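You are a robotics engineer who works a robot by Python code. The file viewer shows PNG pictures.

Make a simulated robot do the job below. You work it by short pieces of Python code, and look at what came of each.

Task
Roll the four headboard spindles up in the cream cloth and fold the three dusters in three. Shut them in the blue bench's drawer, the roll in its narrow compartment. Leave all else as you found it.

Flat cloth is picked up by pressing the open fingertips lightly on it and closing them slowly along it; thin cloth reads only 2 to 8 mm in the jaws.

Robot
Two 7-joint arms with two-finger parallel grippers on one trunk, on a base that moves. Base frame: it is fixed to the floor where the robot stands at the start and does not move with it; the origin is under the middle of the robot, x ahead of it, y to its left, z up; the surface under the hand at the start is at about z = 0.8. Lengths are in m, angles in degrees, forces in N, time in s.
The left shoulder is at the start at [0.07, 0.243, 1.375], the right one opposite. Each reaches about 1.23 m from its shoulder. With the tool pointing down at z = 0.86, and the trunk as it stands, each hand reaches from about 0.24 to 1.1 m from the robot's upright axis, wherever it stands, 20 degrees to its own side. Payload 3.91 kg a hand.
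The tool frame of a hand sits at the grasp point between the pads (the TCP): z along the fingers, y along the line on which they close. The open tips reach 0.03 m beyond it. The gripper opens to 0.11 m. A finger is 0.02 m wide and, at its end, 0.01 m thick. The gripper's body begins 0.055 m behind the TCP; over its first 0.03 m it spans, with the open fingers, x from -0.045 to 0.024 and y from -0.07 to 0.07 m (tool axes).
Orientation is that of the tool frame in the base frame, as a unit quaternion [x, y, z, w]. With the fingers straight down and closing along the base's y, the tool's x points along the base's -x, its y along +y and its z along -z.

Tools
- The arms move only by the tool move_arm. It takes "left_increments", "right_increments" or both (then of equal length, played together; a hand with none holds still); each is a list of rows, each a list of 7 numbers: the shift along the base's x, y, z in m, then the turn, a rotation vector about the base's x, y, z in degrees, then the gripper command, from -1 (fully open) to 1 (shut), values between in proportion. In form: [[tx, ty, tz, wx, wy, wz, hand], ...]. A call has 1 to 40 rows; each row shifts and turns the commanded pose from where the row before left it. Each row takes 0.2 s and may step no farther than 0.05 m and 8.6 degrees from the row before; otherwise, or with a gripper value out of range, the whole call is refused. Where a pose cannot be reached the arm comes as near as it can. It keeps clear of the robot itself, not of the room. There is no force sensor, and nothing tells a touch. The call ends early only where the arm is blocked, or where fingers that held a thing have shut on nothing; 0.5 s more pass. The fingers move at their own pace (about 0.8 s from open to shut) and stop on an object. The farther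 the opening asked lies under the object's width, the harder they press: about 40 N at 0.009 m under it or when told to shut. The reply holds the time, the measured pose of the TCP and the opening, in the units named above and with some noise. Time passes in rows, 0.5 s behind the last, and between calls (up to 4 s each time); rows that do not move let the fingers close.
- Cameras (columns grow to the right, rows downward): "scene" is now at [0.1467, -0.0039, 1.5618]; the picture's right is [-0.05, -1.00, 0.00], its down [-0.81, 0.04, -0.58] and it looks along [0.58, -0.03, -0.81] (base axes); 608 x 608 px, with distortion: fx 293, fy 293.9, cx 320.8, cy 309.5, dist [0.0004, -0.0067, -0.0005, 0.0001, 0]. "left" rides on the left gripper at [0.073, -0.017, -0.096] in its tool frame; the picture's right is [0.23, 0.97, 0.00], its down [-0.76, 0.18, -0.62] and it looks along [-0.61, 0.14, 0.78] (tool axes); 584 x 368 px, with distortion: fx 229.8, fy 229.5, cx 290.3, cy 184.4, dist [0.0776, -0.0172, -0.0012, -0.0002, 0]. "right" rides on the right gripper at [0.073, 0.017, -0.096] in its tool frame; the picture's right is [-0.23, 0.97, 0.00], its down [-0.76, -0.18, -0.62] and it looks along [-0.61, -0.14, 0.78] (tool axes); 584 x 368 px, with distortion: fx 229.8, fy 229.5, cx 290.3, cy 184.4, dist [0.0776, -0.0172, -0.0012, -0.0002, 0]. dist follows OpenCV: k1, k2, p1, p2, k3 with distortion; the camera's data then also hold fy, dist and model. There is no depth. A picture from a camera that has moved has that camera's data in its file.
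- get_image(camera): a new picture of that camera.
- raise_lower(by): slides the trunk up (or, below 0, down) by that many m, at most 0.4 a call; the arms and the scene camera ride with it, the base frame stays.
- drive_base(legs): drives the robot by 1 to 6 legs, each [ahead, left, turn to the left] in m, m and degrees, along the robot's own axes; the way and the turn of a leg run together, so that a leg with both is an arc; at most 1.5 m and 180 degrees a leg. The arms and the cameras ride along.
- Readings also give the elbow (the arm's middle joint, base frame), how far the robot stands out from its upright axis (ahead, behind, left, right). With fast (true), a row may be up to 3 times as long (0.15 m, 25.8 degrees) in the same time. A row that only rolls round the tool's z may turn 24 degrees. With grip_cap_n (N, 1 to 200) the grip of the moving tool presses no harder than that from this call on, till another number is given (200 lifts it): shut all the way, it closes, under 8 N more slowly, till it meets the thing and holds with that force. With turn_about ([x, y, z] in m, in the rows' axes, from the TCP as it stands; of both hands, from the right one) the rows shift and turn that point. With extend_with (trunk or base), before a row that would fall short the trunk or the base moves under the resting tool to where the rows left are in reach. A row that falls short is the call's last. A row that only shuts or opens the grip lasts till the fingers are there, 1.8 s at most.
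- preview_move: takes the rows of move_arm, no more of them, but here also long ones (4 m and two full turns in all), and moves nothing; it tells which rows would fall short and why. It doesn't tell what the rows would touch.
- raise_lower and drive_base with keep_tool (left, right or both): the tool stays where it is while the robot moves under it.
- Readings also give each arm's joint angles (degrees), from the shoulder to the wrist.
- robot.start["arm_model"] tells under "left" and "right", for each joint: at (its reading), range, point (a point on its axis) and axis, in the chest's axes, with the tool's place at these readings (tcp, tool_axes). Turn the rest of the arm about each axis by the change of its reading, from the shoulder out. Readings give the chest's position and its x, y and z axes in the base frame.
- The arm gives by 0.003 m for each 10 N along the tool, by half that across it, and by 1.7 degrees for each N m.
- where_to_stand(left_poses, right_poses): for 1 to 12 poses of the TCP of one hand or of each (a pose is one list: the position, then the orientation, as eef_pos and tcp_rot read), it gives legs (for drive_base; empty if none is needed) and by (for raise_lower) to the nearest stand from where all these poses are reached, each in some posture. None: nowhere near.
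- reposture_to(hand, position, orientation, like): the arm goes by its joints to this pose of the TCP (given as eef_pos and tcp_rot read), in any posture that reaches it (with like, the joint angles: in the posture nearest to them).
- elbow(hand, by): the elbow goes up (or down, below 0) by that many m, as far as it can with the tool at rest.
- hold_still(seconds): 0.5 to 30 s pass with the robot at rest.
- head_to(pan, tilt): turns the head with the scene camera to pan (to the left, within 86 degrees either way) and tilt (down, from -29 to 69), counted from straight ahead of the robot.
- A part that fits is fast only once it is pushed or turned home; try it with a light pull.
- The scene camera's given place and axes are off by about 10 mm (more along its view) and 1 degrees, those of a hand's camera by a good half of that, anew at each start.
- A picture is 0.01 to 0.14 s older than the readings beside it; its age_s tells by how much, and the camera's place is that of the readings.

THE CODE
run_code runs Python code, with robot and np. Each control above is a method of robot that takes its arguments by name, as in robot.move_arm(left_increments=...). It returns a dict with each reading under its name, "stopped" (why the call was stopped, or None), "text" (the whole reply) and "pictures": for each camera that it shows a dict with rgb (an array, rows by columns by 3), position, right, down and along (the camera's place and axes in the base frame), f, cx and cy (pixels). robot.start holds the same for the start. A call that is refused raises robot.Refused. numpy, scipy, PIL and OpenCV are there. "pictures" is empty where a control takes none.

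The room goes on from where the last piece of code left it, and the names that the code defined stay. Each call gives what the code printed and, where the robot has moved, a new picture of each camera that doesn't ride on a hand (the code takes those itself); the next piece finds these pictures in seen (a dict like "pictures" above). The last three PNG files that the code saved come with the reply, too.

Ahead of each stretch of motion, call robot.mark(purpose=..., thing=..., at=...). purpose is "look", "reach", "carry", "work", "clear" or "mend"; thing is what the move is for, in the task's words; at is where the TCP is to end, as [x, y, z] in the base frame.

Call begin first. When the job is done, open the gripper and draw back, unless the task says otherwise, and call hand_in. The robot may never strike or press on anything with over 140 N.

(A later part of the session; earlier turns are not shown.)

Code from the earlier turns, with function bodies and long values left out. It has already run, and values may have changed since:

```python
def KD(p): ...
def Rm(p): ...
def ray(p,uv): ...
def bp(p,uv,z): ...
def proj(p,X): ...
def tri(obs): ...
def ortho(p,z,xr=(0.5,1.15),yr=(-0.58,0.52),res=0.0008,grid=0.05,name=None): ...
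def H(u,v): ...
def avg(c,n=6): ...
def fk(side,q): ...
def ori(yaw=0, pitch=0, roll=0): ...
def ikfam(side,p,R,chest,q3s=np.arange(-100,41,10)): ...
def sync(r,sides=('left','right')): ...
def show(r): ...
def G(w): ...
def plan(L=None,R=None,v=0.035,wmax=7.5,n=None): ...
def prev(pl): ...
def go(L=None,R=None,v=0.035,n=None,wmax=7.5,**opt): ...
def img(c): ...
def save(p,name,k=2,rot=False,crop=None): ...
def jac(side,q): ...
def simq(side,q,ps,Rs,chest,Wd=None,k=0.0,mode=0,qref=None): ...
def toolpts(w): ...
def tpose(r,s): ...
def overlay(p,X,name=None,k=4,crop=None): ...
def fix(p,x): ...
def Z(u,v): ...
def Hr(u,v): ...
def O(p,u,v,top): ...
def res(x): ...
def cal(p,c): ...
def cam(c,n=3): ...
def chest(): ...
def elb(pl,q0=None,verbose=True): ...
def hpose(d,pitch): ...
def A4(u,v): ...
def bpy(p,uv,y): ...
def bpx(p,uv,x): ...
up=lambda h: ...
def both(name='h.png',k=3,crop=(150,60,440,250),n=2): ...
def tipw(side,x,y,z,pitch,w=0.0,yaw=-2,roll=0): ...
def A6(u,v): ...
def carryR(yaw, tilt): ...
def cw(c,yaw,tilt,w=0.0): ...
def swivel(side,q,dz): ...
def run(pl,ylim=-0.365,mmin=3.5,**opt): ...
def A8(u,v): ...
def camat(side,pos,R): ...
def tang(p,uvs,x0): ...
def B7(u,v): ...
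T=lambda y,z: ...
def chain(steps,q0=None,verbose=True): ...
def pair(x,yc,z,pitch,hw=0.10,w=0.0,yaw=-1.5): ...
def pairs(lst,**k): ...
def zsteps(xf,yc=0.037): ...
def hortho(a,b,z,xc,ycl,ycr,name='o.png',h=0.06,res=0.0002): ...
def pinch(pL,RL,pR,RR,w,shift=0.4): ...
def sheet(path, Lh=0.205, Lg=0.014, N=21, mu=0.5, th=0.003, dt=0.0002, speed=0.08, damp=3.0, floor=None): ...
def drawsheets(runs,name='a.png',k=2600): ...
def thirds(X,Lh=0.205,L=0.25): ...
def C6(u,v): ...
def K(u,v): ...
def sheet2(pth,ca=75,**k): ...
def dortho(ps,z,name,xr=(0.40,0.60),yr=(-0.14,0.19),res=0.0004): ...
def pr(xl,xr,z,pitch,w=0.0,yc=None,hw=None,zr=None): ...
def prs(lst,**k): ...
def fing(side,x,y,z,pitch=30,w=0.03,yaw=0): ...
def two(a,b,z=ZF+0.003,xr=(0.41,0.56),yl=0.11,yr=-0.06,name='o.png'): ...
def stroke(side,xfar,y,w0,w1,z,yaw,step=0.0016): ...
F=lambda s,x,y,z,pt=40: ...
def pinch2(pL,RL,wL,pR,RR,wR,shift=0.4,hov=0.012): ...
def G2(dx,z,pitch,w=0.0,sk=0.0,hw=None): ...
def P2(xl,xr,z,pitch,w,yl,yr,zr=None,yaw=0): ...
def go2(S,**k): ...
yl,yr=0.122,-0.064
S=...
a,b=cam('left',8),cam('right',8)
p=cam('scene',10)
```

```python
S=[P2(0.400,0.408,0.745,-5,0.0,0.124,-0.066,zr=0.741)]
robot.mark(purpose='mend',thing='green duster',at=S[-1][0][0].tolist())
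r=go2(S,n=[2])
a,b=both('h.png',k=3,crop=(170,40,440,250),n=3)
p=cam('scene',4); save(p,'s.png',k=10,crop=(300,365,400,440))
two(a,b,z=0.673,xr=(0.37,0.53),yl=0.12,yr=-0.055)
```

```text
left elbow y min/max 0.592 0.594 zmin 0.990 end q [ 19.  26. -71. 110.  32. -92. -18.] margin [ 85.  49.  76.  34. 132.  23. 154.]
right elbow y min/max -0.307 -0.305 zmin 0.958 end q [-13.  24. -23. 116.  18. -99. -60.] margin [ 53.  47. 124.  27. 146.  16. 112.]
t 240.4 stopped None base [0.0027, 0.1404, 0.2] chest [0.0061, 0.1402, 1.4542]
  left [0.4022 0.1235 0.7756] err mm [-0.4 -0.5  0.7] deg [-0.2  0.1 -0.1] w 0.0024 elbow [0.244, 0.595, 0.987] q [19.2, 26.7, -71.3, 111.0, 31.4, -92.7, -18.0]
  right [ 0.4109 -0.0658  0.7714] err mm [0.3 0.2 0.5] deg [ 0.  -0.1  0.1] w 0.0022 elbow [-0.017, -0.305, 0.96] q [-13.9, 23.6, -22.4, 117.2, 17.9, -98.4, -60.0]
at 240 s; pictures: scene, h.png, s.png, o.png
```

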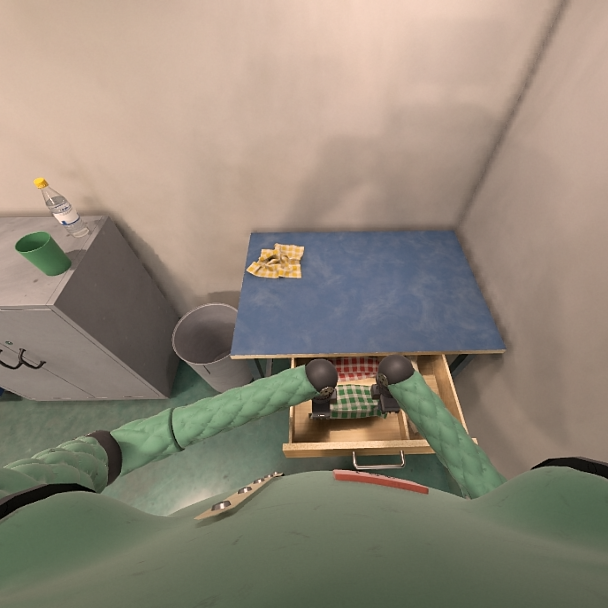

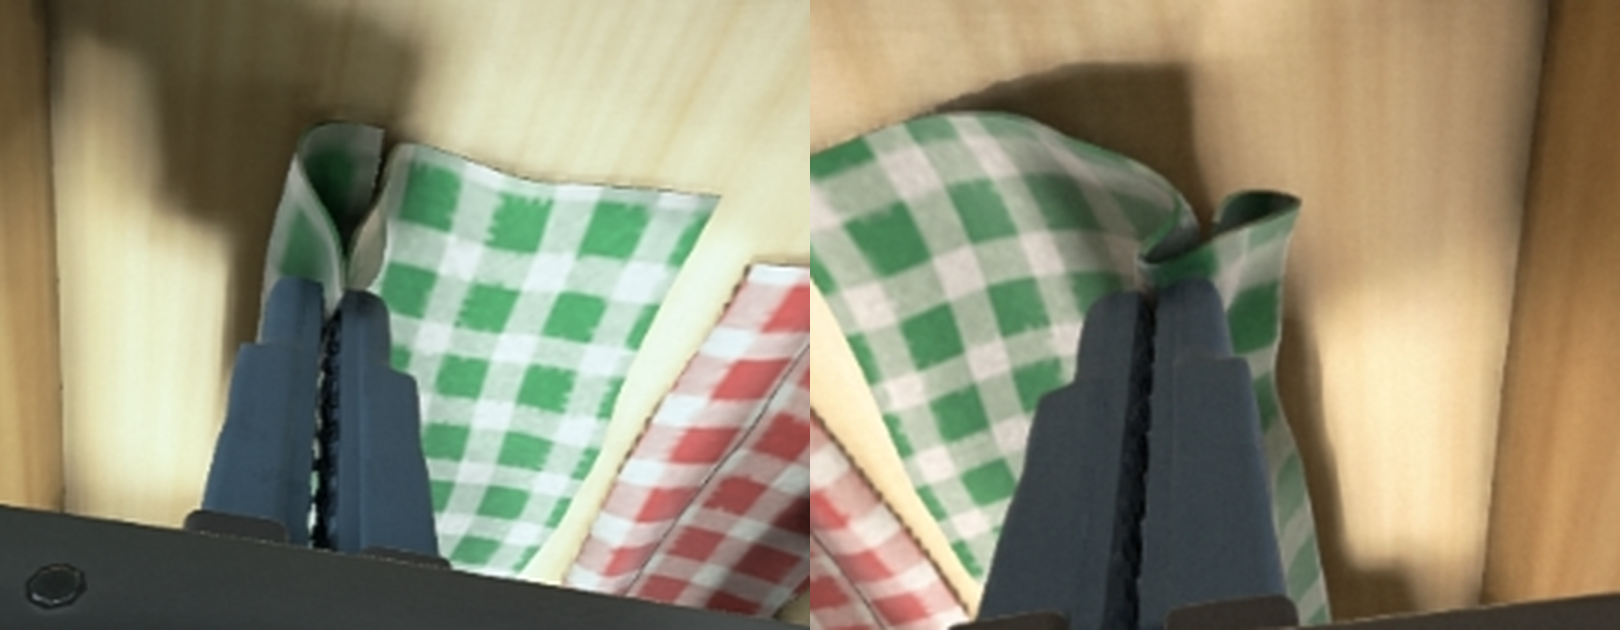

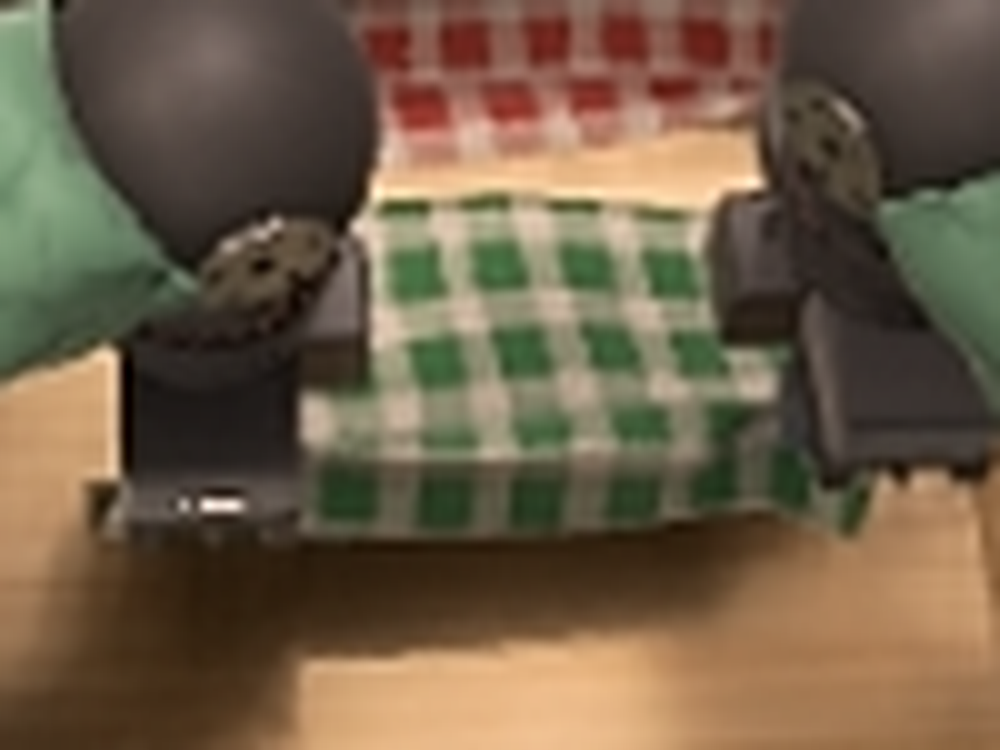

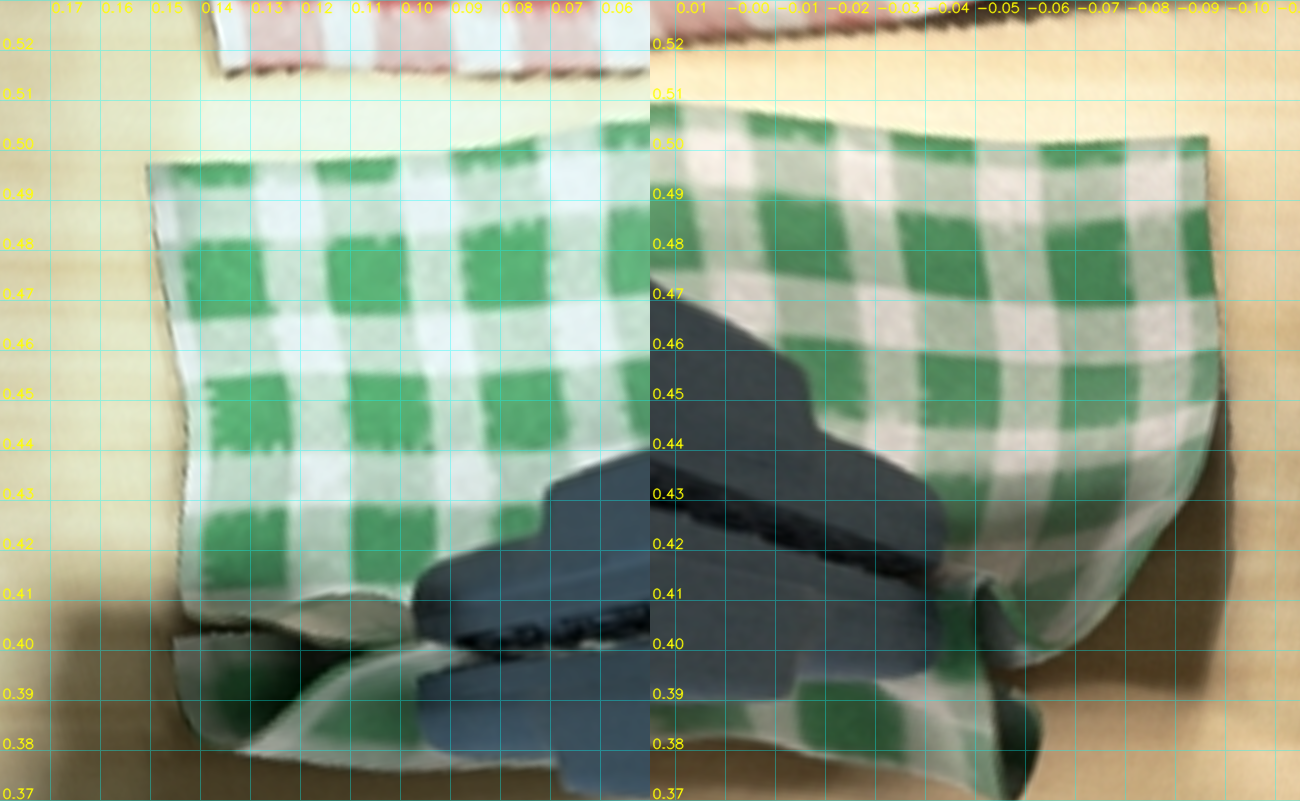

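```python
S=[P2(0.418,0.422,0.756,0,0.0,0.125,-0.066,zr=0.745),P2(0.448,0.448,0.742,3,0.0,0.125,-0.066,zr=0.732),P2(0.473,0.468,0.714,3,0.0,0.125,-0.066,zr=0.708),P2(0.483,0.477,0.680,3,0.0,0.125,-0.066,zr=0.678)]
robot.mark(purpose='mend',thing='green duster',at=S[-1][0][0].tolist())
r=go2(S,v=0.016)
a,b=both('h.png',k=3,crop=(170,40,440,250),n=3)
p=cam('scene',4); save(p,'s.png',k=10,crop=(300,355,400,430))
two(a,b,z=0.675,xr=(0.38,0.54),yl=0.12,yr=-0.055)
```

```text
left elbow y min/max 0.572 0.596 zmin 0.990 end q [ 22.  24. -72.  98.  26. -82. -22.] margin [ 86.  47.  75.  33. 134.  23. 150.]
right elbow y min/max -0.306 -0.287 zmin 0.948 end q [ -9.  22. -24. 106.  14. -86. -62.] margin [ 52.  45. 123.  27. 147.  18. 110.]
t 242.8 stopped None base [0.0028, 0.1404, 0.2] chest [0.0074, 0.1403, 1.4546]
  left [0.4811 0.1245 0.71  ] err mm [-0.3 -0.5  0. ] deg [-0.1  0.2 -0.2] w 0.0024 elbow [0.266, 0.576, 0.988] q [21.5, 24.4, -71.9, 99.7, 25.3, -82.7, -21.8]
  right [ 0.4758 -0.0653  0.7086] err mm [0.4 0.7 0.6] deg [-0.2  0.2  0.2] w 0.0022 elbow [0.018, -0.291, 0.95] q [-9.8, 22.1, -24.1, 107.0, 14.0, -85.8, -61.8]
at 243 s; pictures: scene, h.png, s.png, o.png
```

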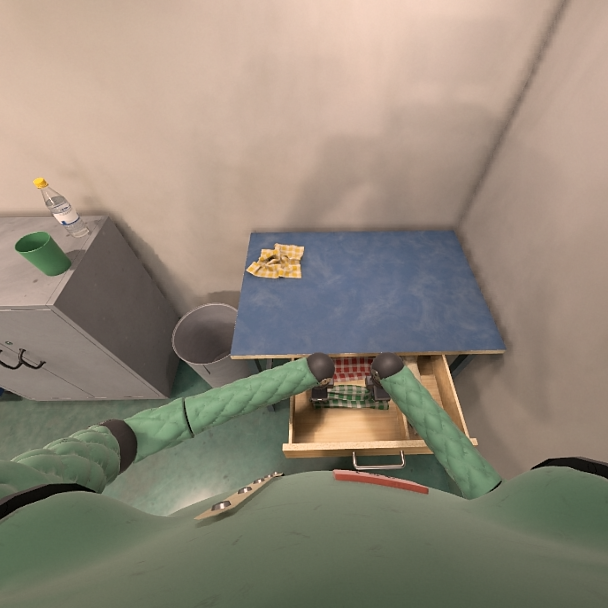

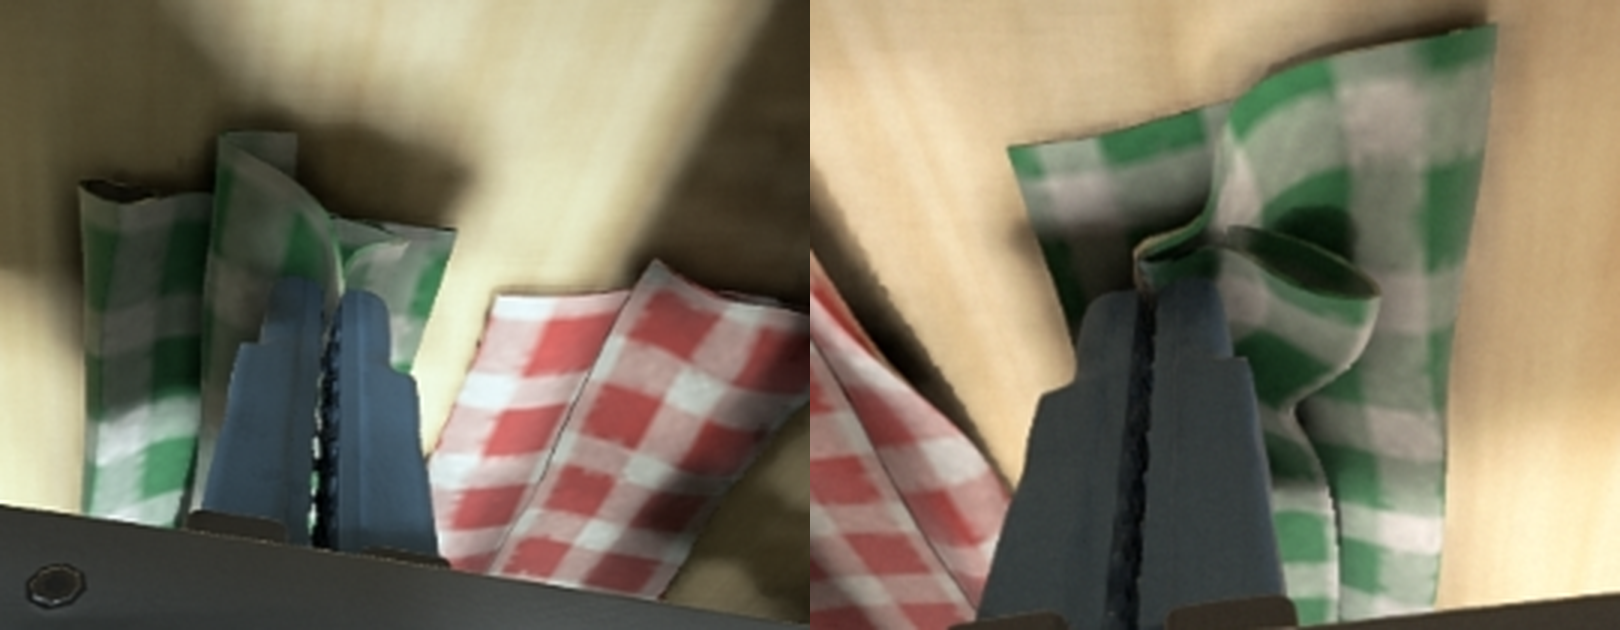

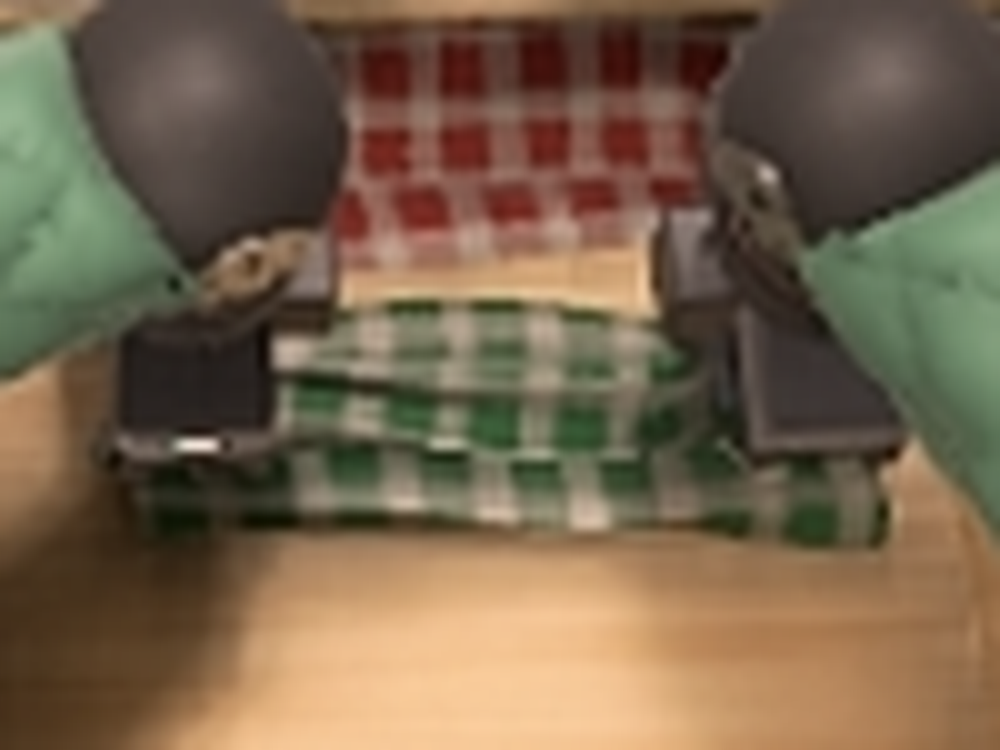

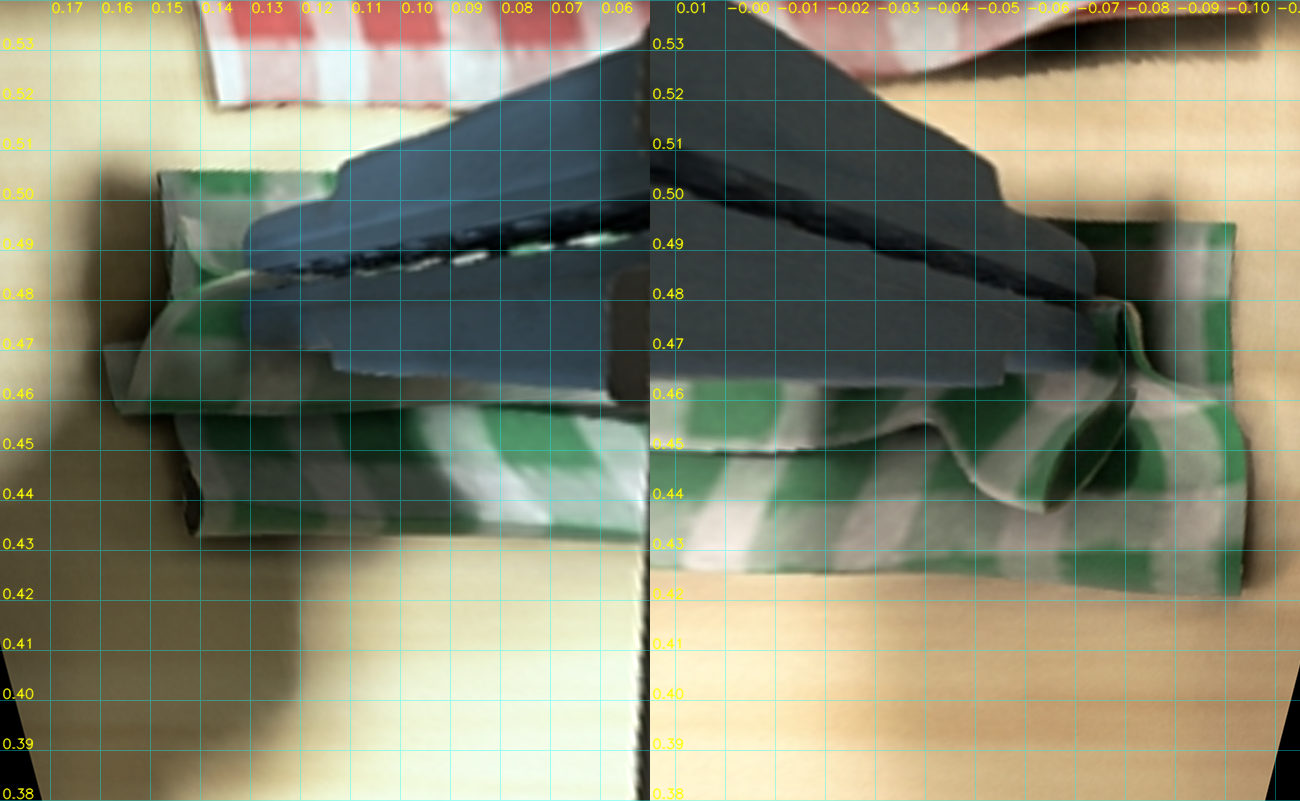

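```python
S=[P2(0.468,0.464,0.715,3,0.0,0.125,-0.066,zr=0.708),P2(0.425,0.428,0.735,3,0.0,0.125,-0.066,zr=0.725),P2(0.378,0.386,0.712,3,0.0,0.125,-0.066,zr=0.706),
   P2(0.376,0.384,0.712,3,0.036,0.125,-0.066,zr=0.706),P2(0.385,0.392,0.745,3,0.038,0.125,-0.066),P2(0.455,0.455,0.745,2,0.038,0.125,-0.072)]
robot.mark(purpose='mend',thing='green duster',at=S[-1][0][0].tolist())
r=go2(S,n=[2,2,3,3,2,3])
a,b=both('h.png',k=2.2,crop=(130,0,480,300),n=3)
p=cam('scene',4); save(p,'s.png',k=9,crop=(295,355,405,450))
two(a,b,z=0.671,xr=(0.38,0.54),yl=0.12,yr=-0.06)
```

```text
left elbow y min/max 0.578 0.603 zmin 0.984 end q [ 21.  26. -71. 108.  27. -89. -20.] margin [ 82.  48.  72.  31. 137.  25. 150.]
right elbow y min/max -0.319 -0.293 zmin 0.951 end q [-11.  24. -23. 115.  16. -93. -61.] margin [ 47.  45. 123.  24. 148.  22. 110.]
t 247.1 stopped None base [0.0028, 0.1404, 0.2] chest [0.0072, 0.1401, 1.4548]
  left [0.4556 0.1246 0.7743] err mm [ 1.6 -0.4 -0.7] deg [ 0.2 -0.1  0. ] w 0.0362 elbow [0.263, 0.591, 0.993] q [21.3, 26.2, -70.9, 108.7, 26.3, -90.0, -19.2]
  right [ 0.4554 -0.0727  0.7755] err mm [ 1.4 -0.7  0.5] deg [-0.   0.1  0.2] w 0.0362 elbow [0.004, -0.309, 0.959] q [-11.7, 24.1, -22.2, 116.1, 16.0, -93.2, -60.6]
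at 247 s; pictures: scene, h.png, s.png, o.png
```

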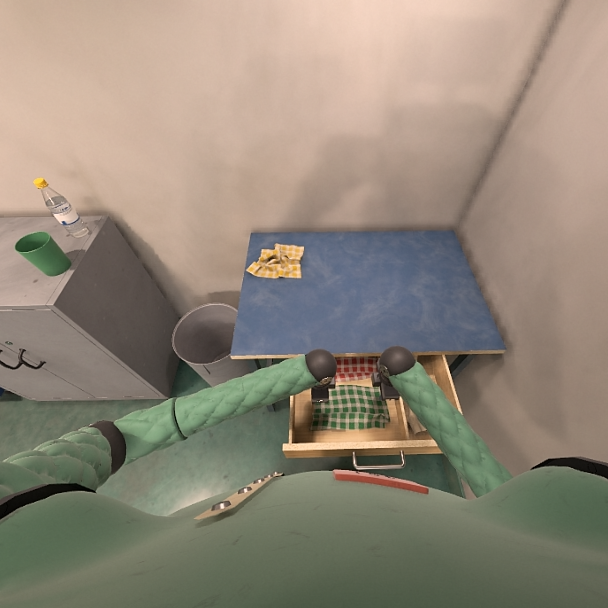

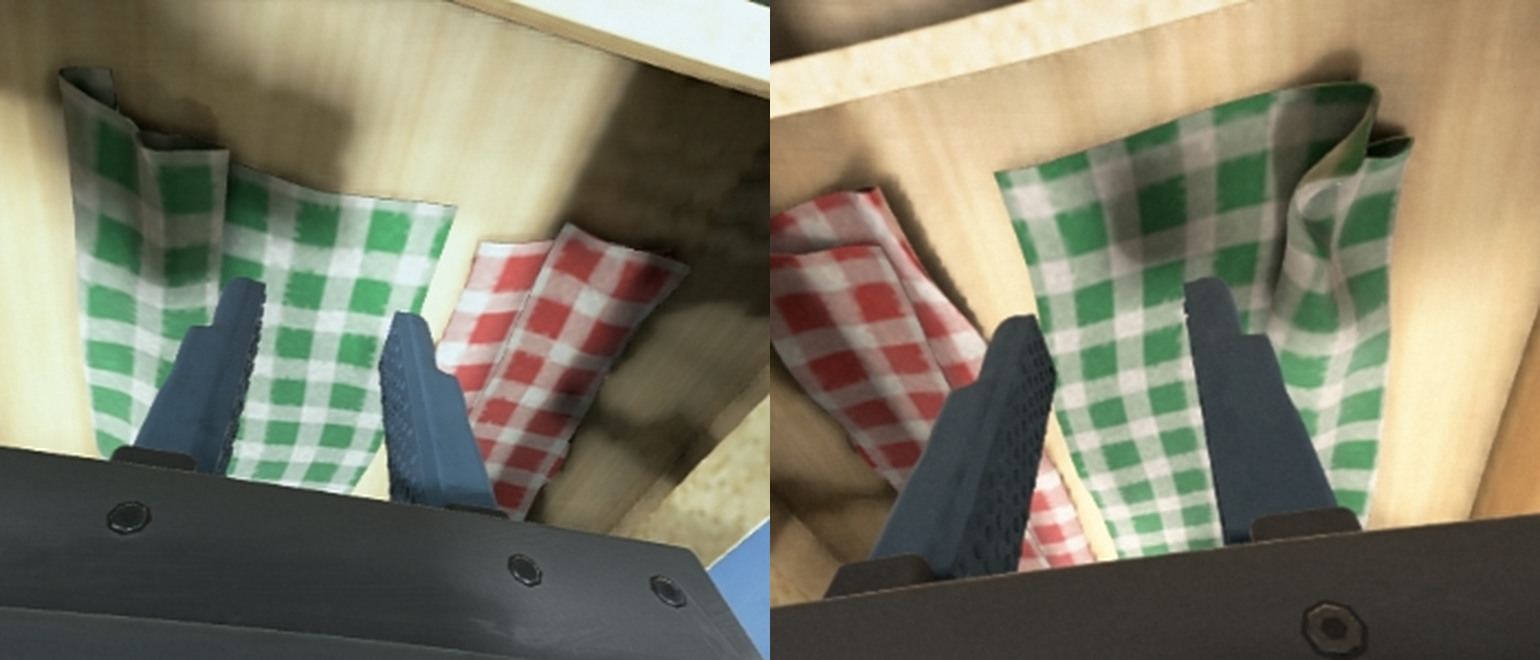

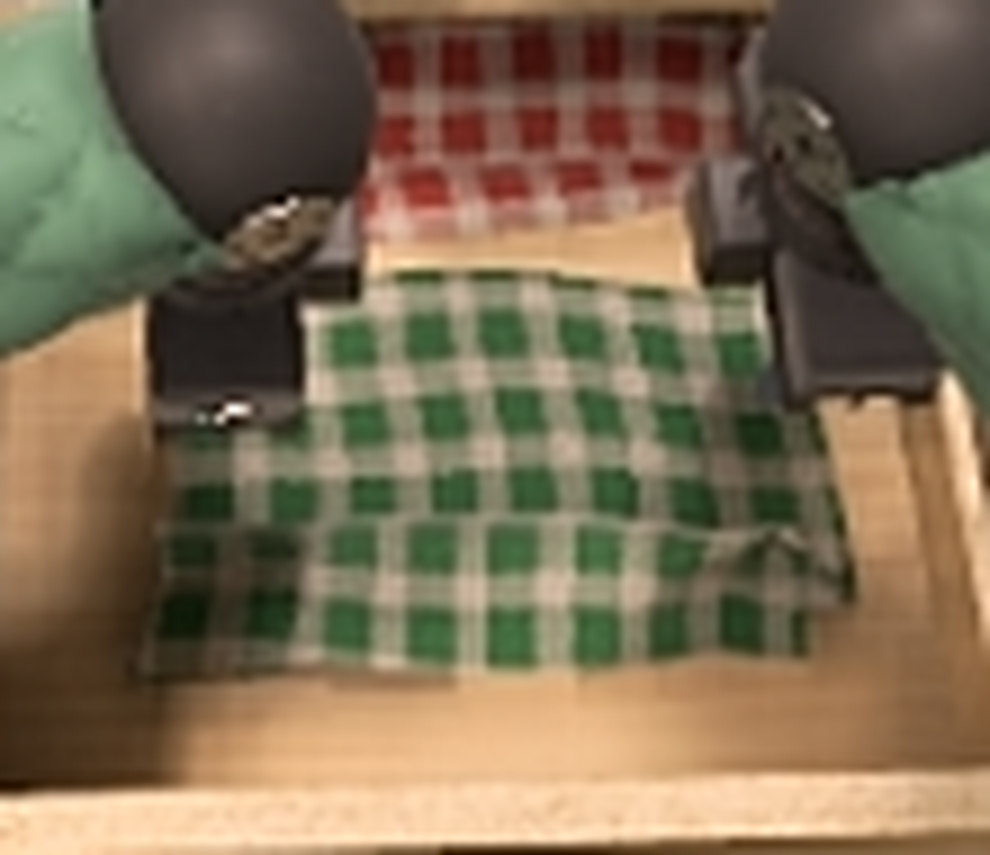

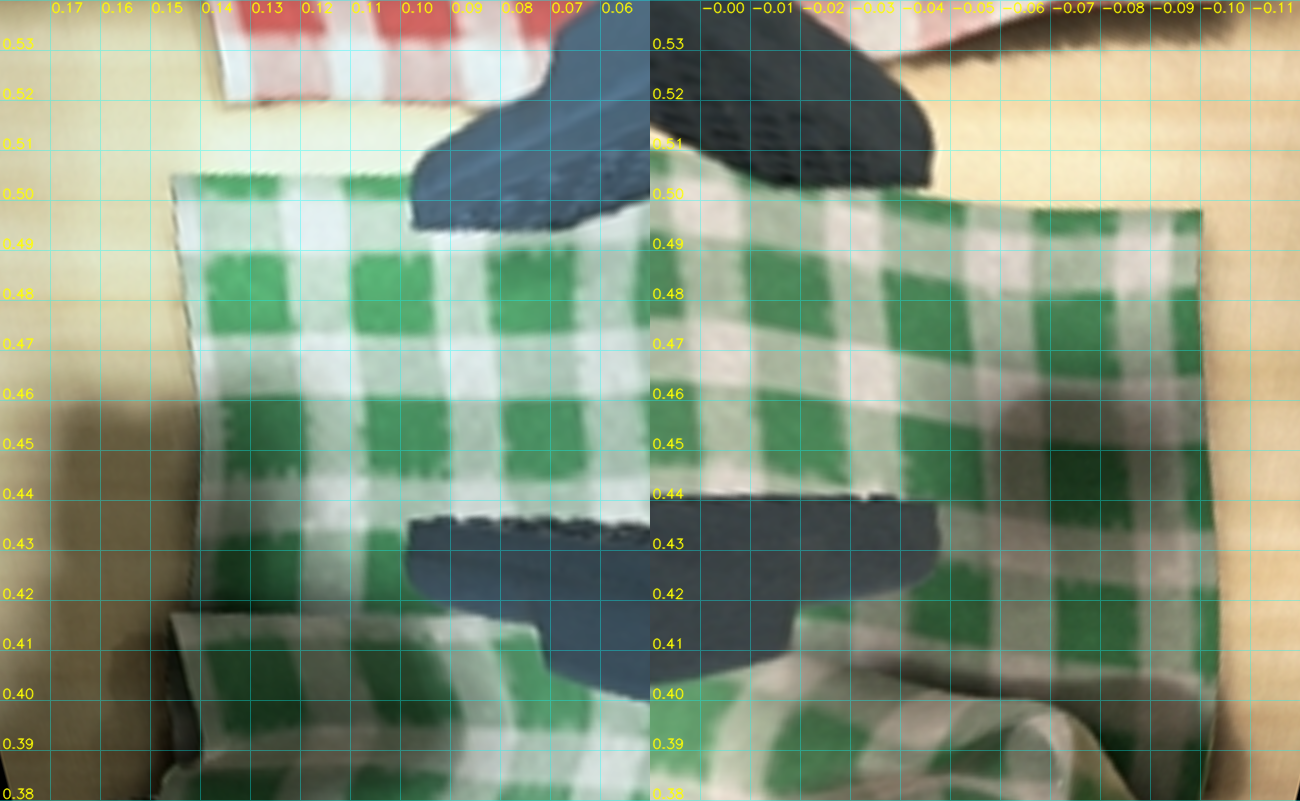

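```python
yl,yr=0.124,-0.078
w=0.038; xl,xr=0.472,0.465
S=[P2(xl,xr,0.690,0.3,w,yl,yr),P2(xl,xr,0.668,0.3,w,yl,yr,zr=0.6676),P2(xl,xr,0.668,0.3,w,yl,yr,zr=0.6676),
   P2(xl-0.4*w,xr-0.4*w,0.668,0.3,0.004,yl,yr,zr=0.6676),P2(xl-0.4*w,xr-0.4*w,0.668,0.3,0.0,yl,yr,zr=0.6676)]
robot.mark(purpose='mend',thing='green duster',at=S[-1][0][0].tolist())
r=go2(S,n=[3,3,1,6,1],grip_cap_n=30)
a,b=both('h.png',k=3,crop=(170,40,440,250),n=3)
two(a,b,z=0.671,xr=(0.38,0.54),yl=0.12,yr=-0.06)
```

```text
left elbow y min/max 0.567 0.583 zmin 0.984 end q [ 20.  24. -72.  98.  27. -83. -22.] margin [ 86.  47.  75.  40. 136.  28. 149.]
right elbow y min/max -0.304 -0.294 zmin 0.951 end q [-11.  23. -24. 106.  16. -86. -63.] margin [ 55.  45. 123.  32. 147.  24. 109.]
t 250.2 stopped None base [0.0028, 0.1404, 0.2] chest [0.006, 0.1405, 1.4548]
  left [0.4599 0.1233 0.7003] err mm [ 3.3 -0.7  2.3] deg [ 0.  -0.2 -0.2] w 0.0024 elbow [0.254, 0.574, 0.983] q [20.1, 24.2, -71.7, 99.4, 26.0, -83.2, -22.0]
  right [ 0.4514 -0.0779  0.7   ] err mm [1.8 0.1 2.4] deg [ 0.2 -0.2  0.2] w 0.0024 elbow [-0.0, -0.297, 0.955] q [-11.9, 22.7, -22.8, 107.3, 15.4, -86.2, -62.9]
at 250 s; pictures: scene, h.png, o.png
```

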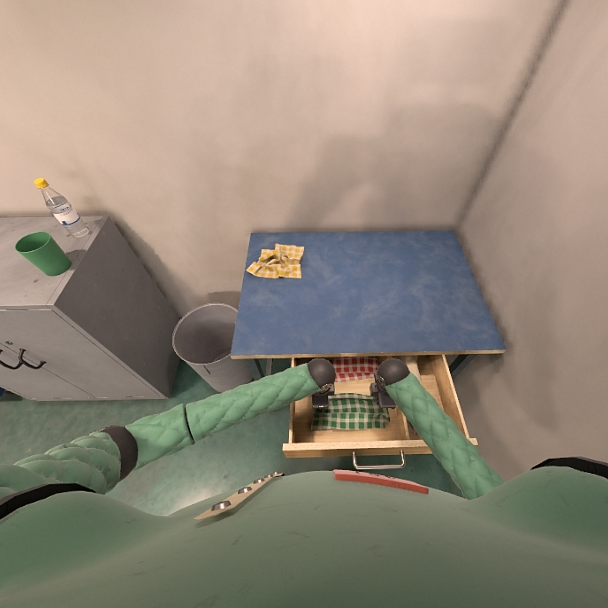

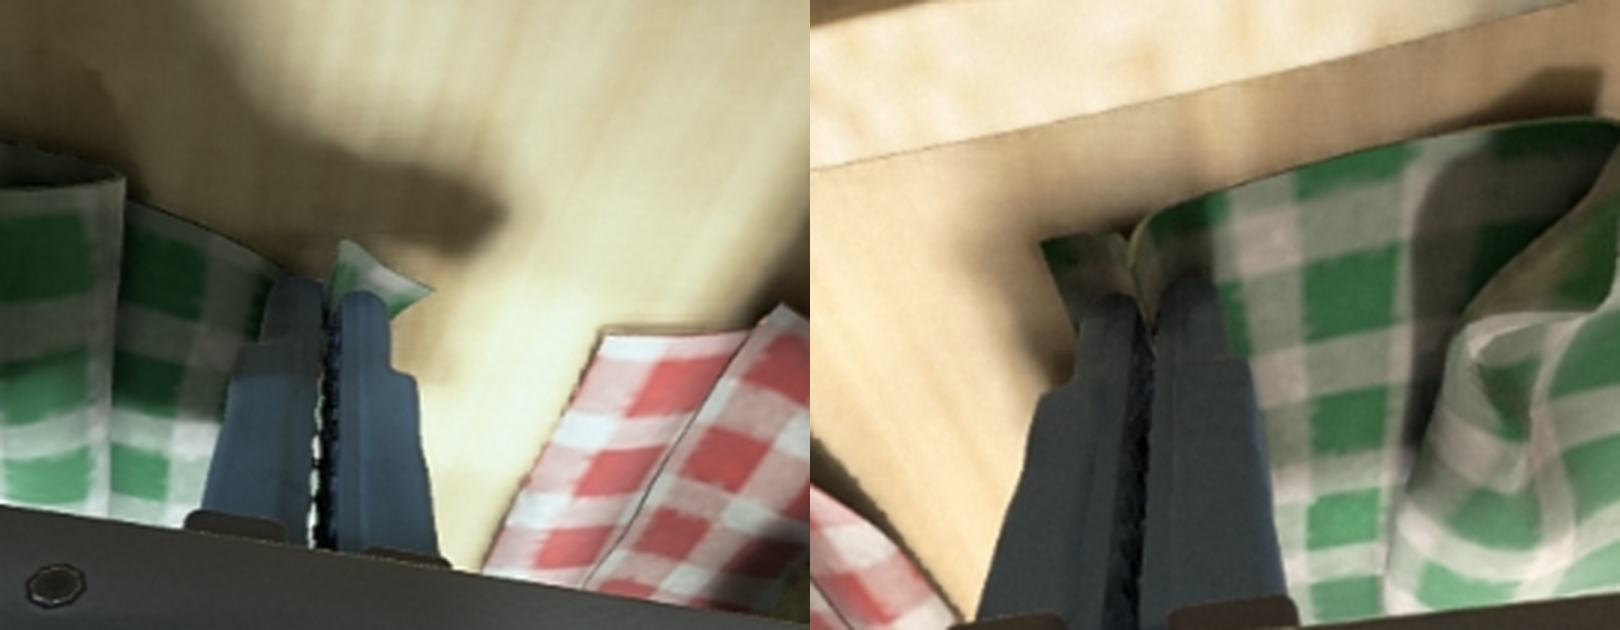

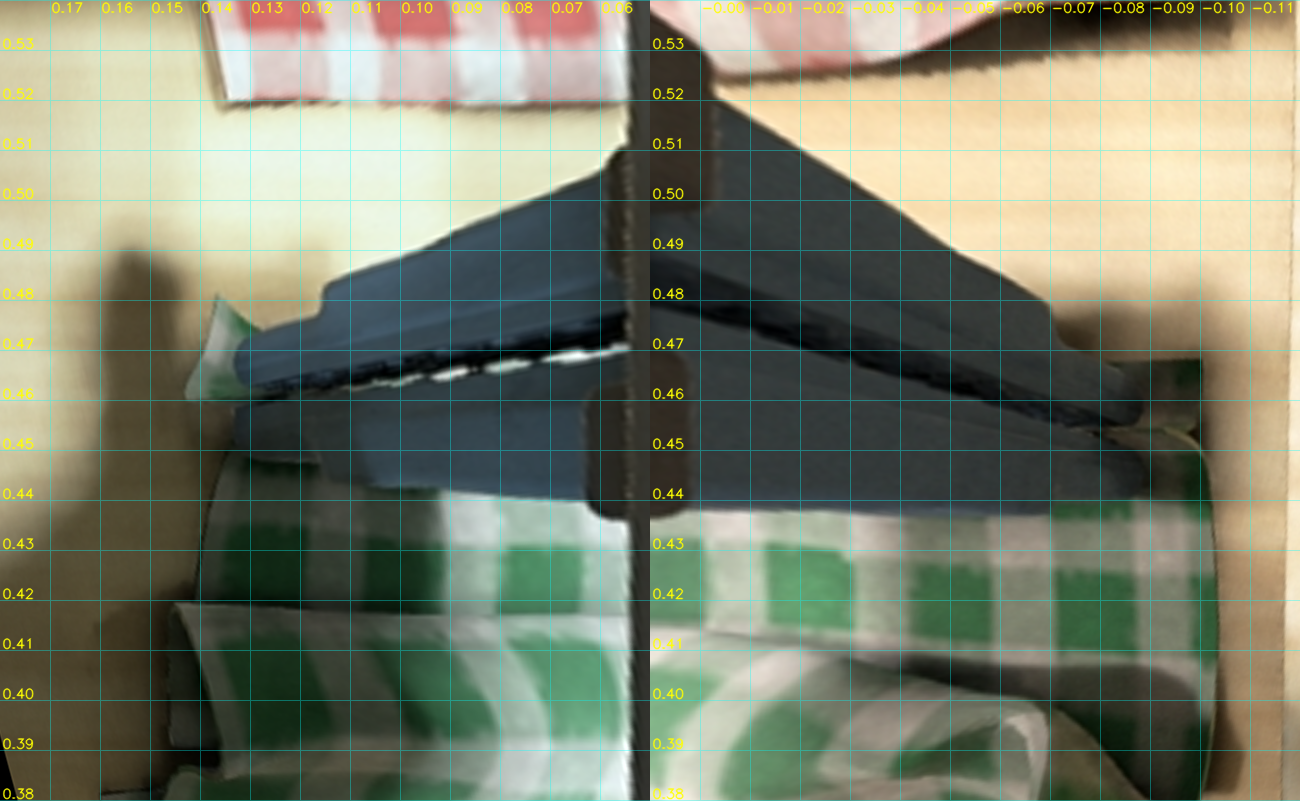

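```python
yl,yr=0.131,-0.071
S=[P2(0.452,0.446,0.70,2,0.0,0.124,-0.078),P2(0.435,0.433,0.79,12,0.0,0.128,-0.074),P2(0.445,0.445,0.885,22,0.0,yl,yr)]
T=[P2(0.44,0.44,0.865,22,0.0,yl,yr),P2(0.48,0.48,0.835,19,0.0,yl,yr),P2(0.53,0.53,0.78,15,0.0,yl,yr)]
U=[P2(0.485,0.485,0.723,8,0.0,yl,yr),P2(0.455,0.455,0.705,4,0.0,yl,yr),P2(0.47,0.47,0.671,0,0.0,yl,yr)]
chain([(n,[s[0] for s in T_],[s[1] for s in T_]) for n,T_ in(('lift',S),('p1',T),('p2',U))])
robot.mark(purpose='mend',thing='green duster',at=S[-1][0][0].tolist())
r=go2(S,v=0.025)
a,b=cam('left',4),cam('right',4); p=cam('scene',6)
save(a,'a.png',k=5,crop=(160,0,330,220)); save(b,'b.png',k=5,crop=(260,0,440,250)); save(p,'s.png',k=9,crop=(295,355,405,450))
```

```text
lift       | l ey 0.58..0.62 tr 0.51 mg 17(j6) q3 -74 | r ey -0.33..-0.30 tr 0.44 mg 10(j4) q3 -20
p1         | l ey 0.60..0.62 tr 0.54 mg 19(j6) q3 -71 | r ey -0.33..-0.30 tr 0.44 mg 11(j4) q3 -22
p2         | l ey 0.57..0.59 tr 0.51 mg 30(j6) q3 -71 | r ey -0.30..-0.29 tr 0.43 mg 27(j6) q3 -24
left elbow y min/max 0.576 0.616 zmin 0.986 end q [ 23.  29. -74. 126.   9. -98. -13.] margin [ 86.  48.  73.  18. 138.  17. 150.]
right elbow y min/max -0.334 -0.298 zmin 0.955 end q [-18.  27. -20. 134.   6. -88. -58.] margin [ 48.  46. 124.  10. 149.  27. 109.]
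t 253.3 stopped None base [0.0027, 0.1404, 0.2] chest [0.0058, 0.1401, 1.4544]
  left [0.4343 0.1308 0.9125] err mm [ 0.5 -0.2 -0.3] deg [-0.   0.4 -0.3] w 0.0024 elbow [0.27, 0.617, 1.009] q [23.0, 29.2, -74.1, 127.3, 8.9, -99.1, -12.9]
  right [ 0.4338 -0.0711  0.9132] err mm [ 0.  -0.1  0.4] deg [-0.1  0.2  0.2] w 0.0024 elbow [-0.049, -0.34, 0.983] q [-18.3, 27.5, -20.4, 135.4, 5.9, -88.3, -57.0]
at 256 s; pictures: scene, a.png, b.png, s.png
```

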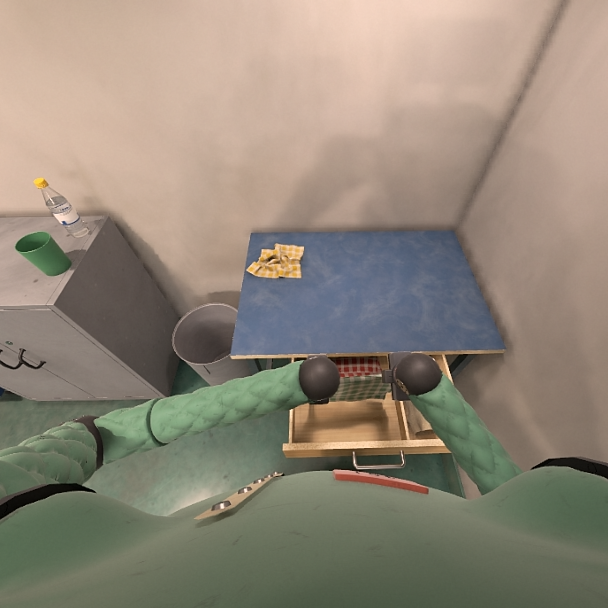

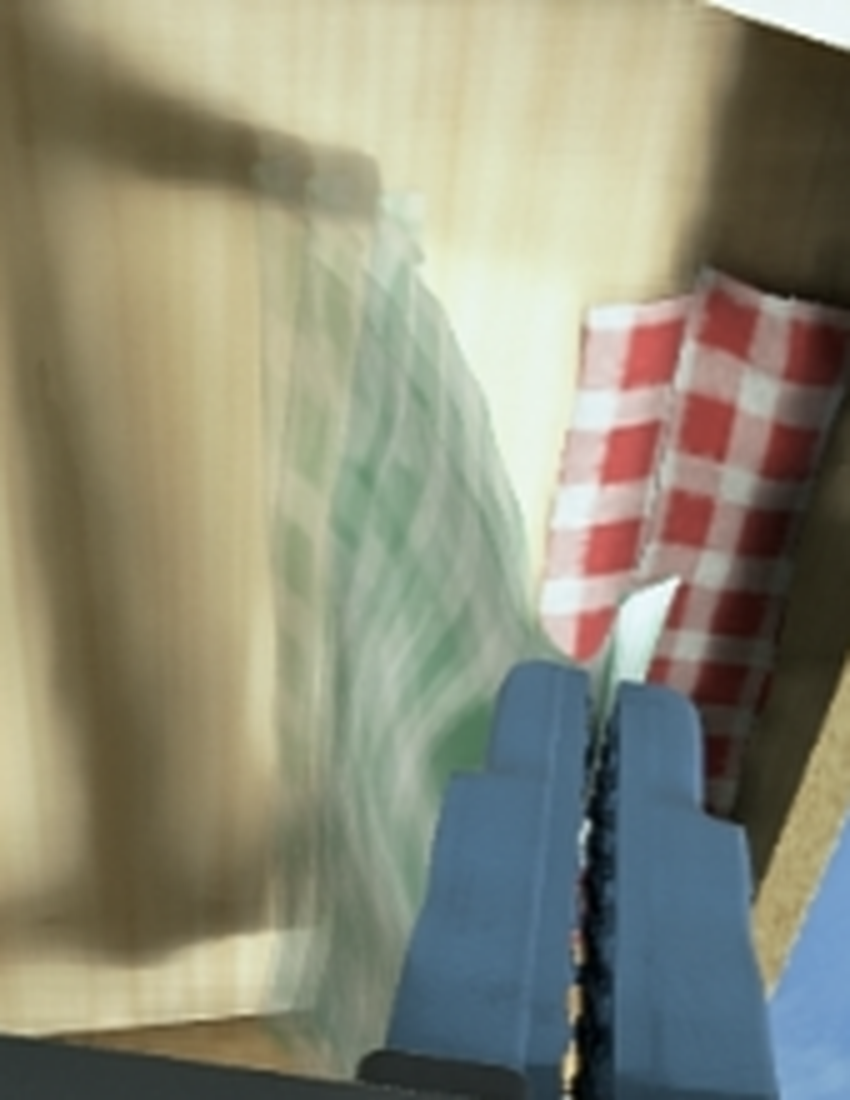

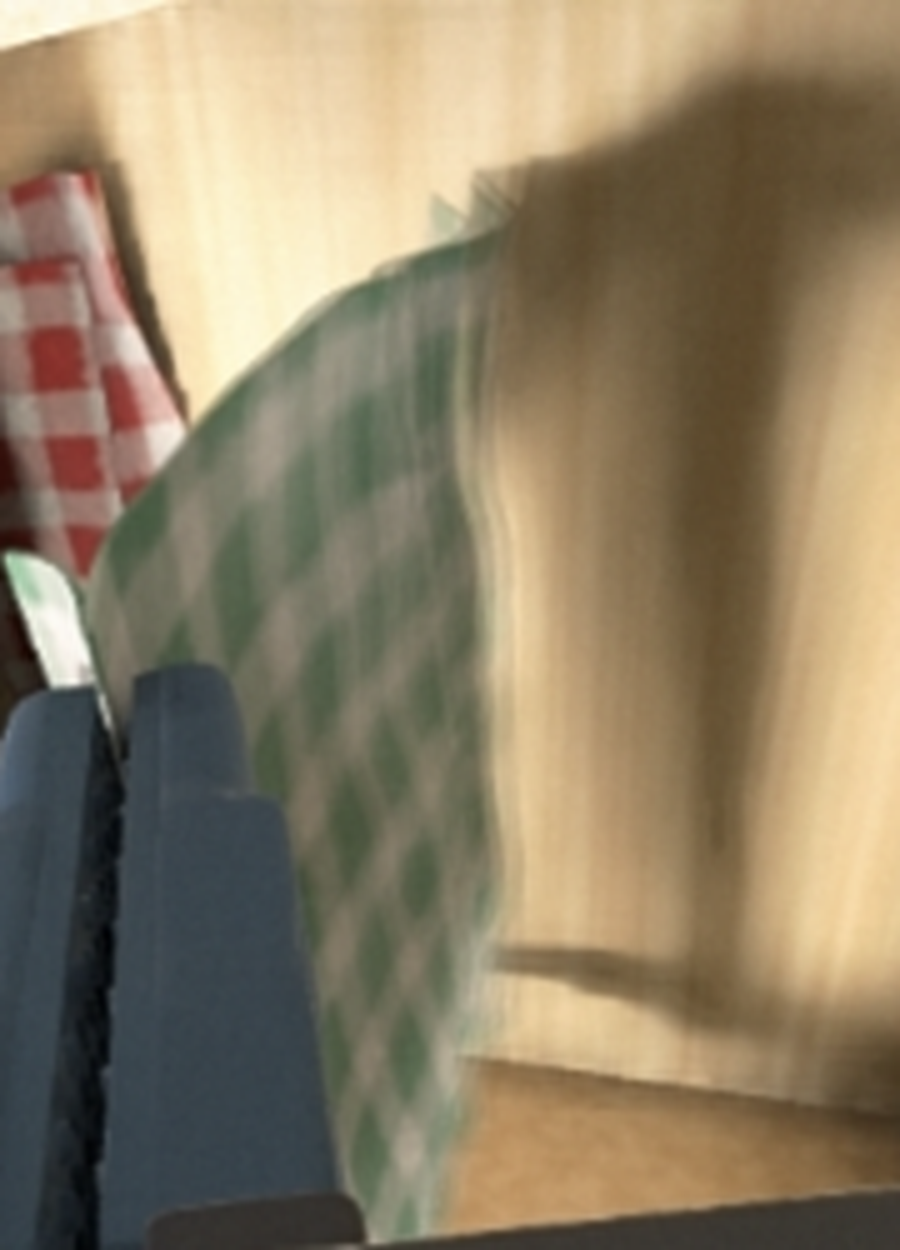

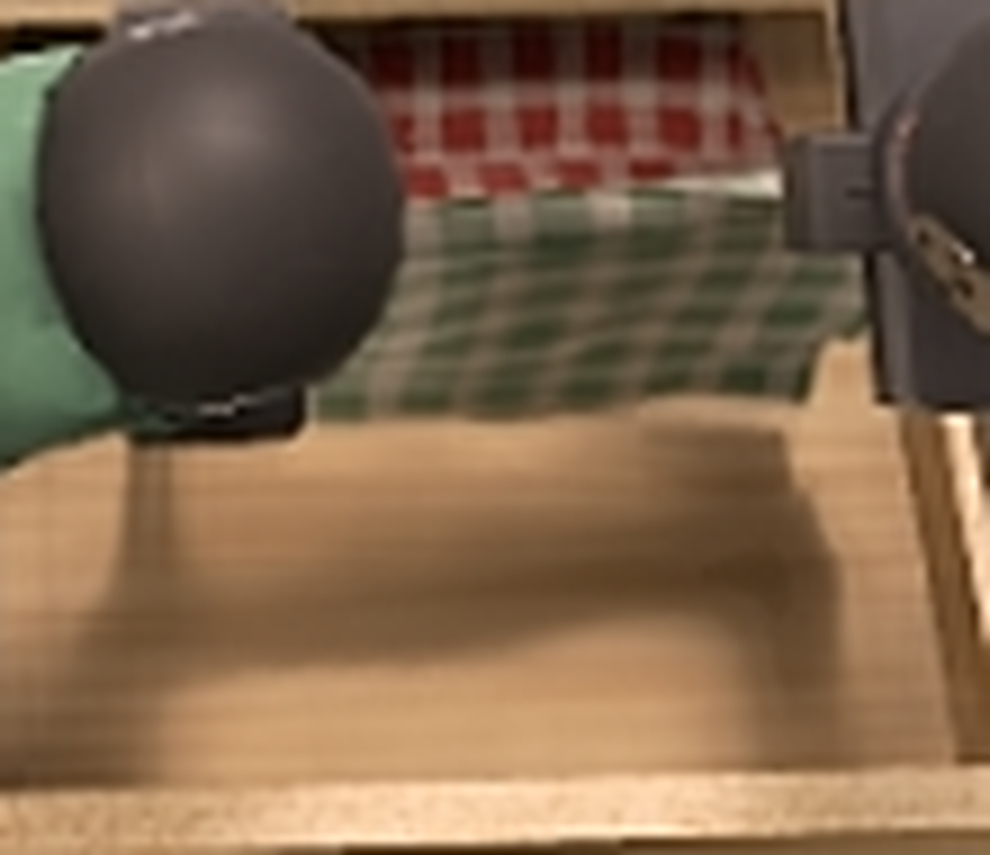

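```python
a,b=cam('left',2),cam('right',2); p=cam('scene',3)
save(a,'a.png',k=6,crop=(180,10,330,220)); save(b,'b.png',k=6,crop=(260,0,410,250)); save(p,'s.png',k=11,crop=(300,365,400,430))
```

```text
at 256 s; pictures: a.png, b.png, s.png
```

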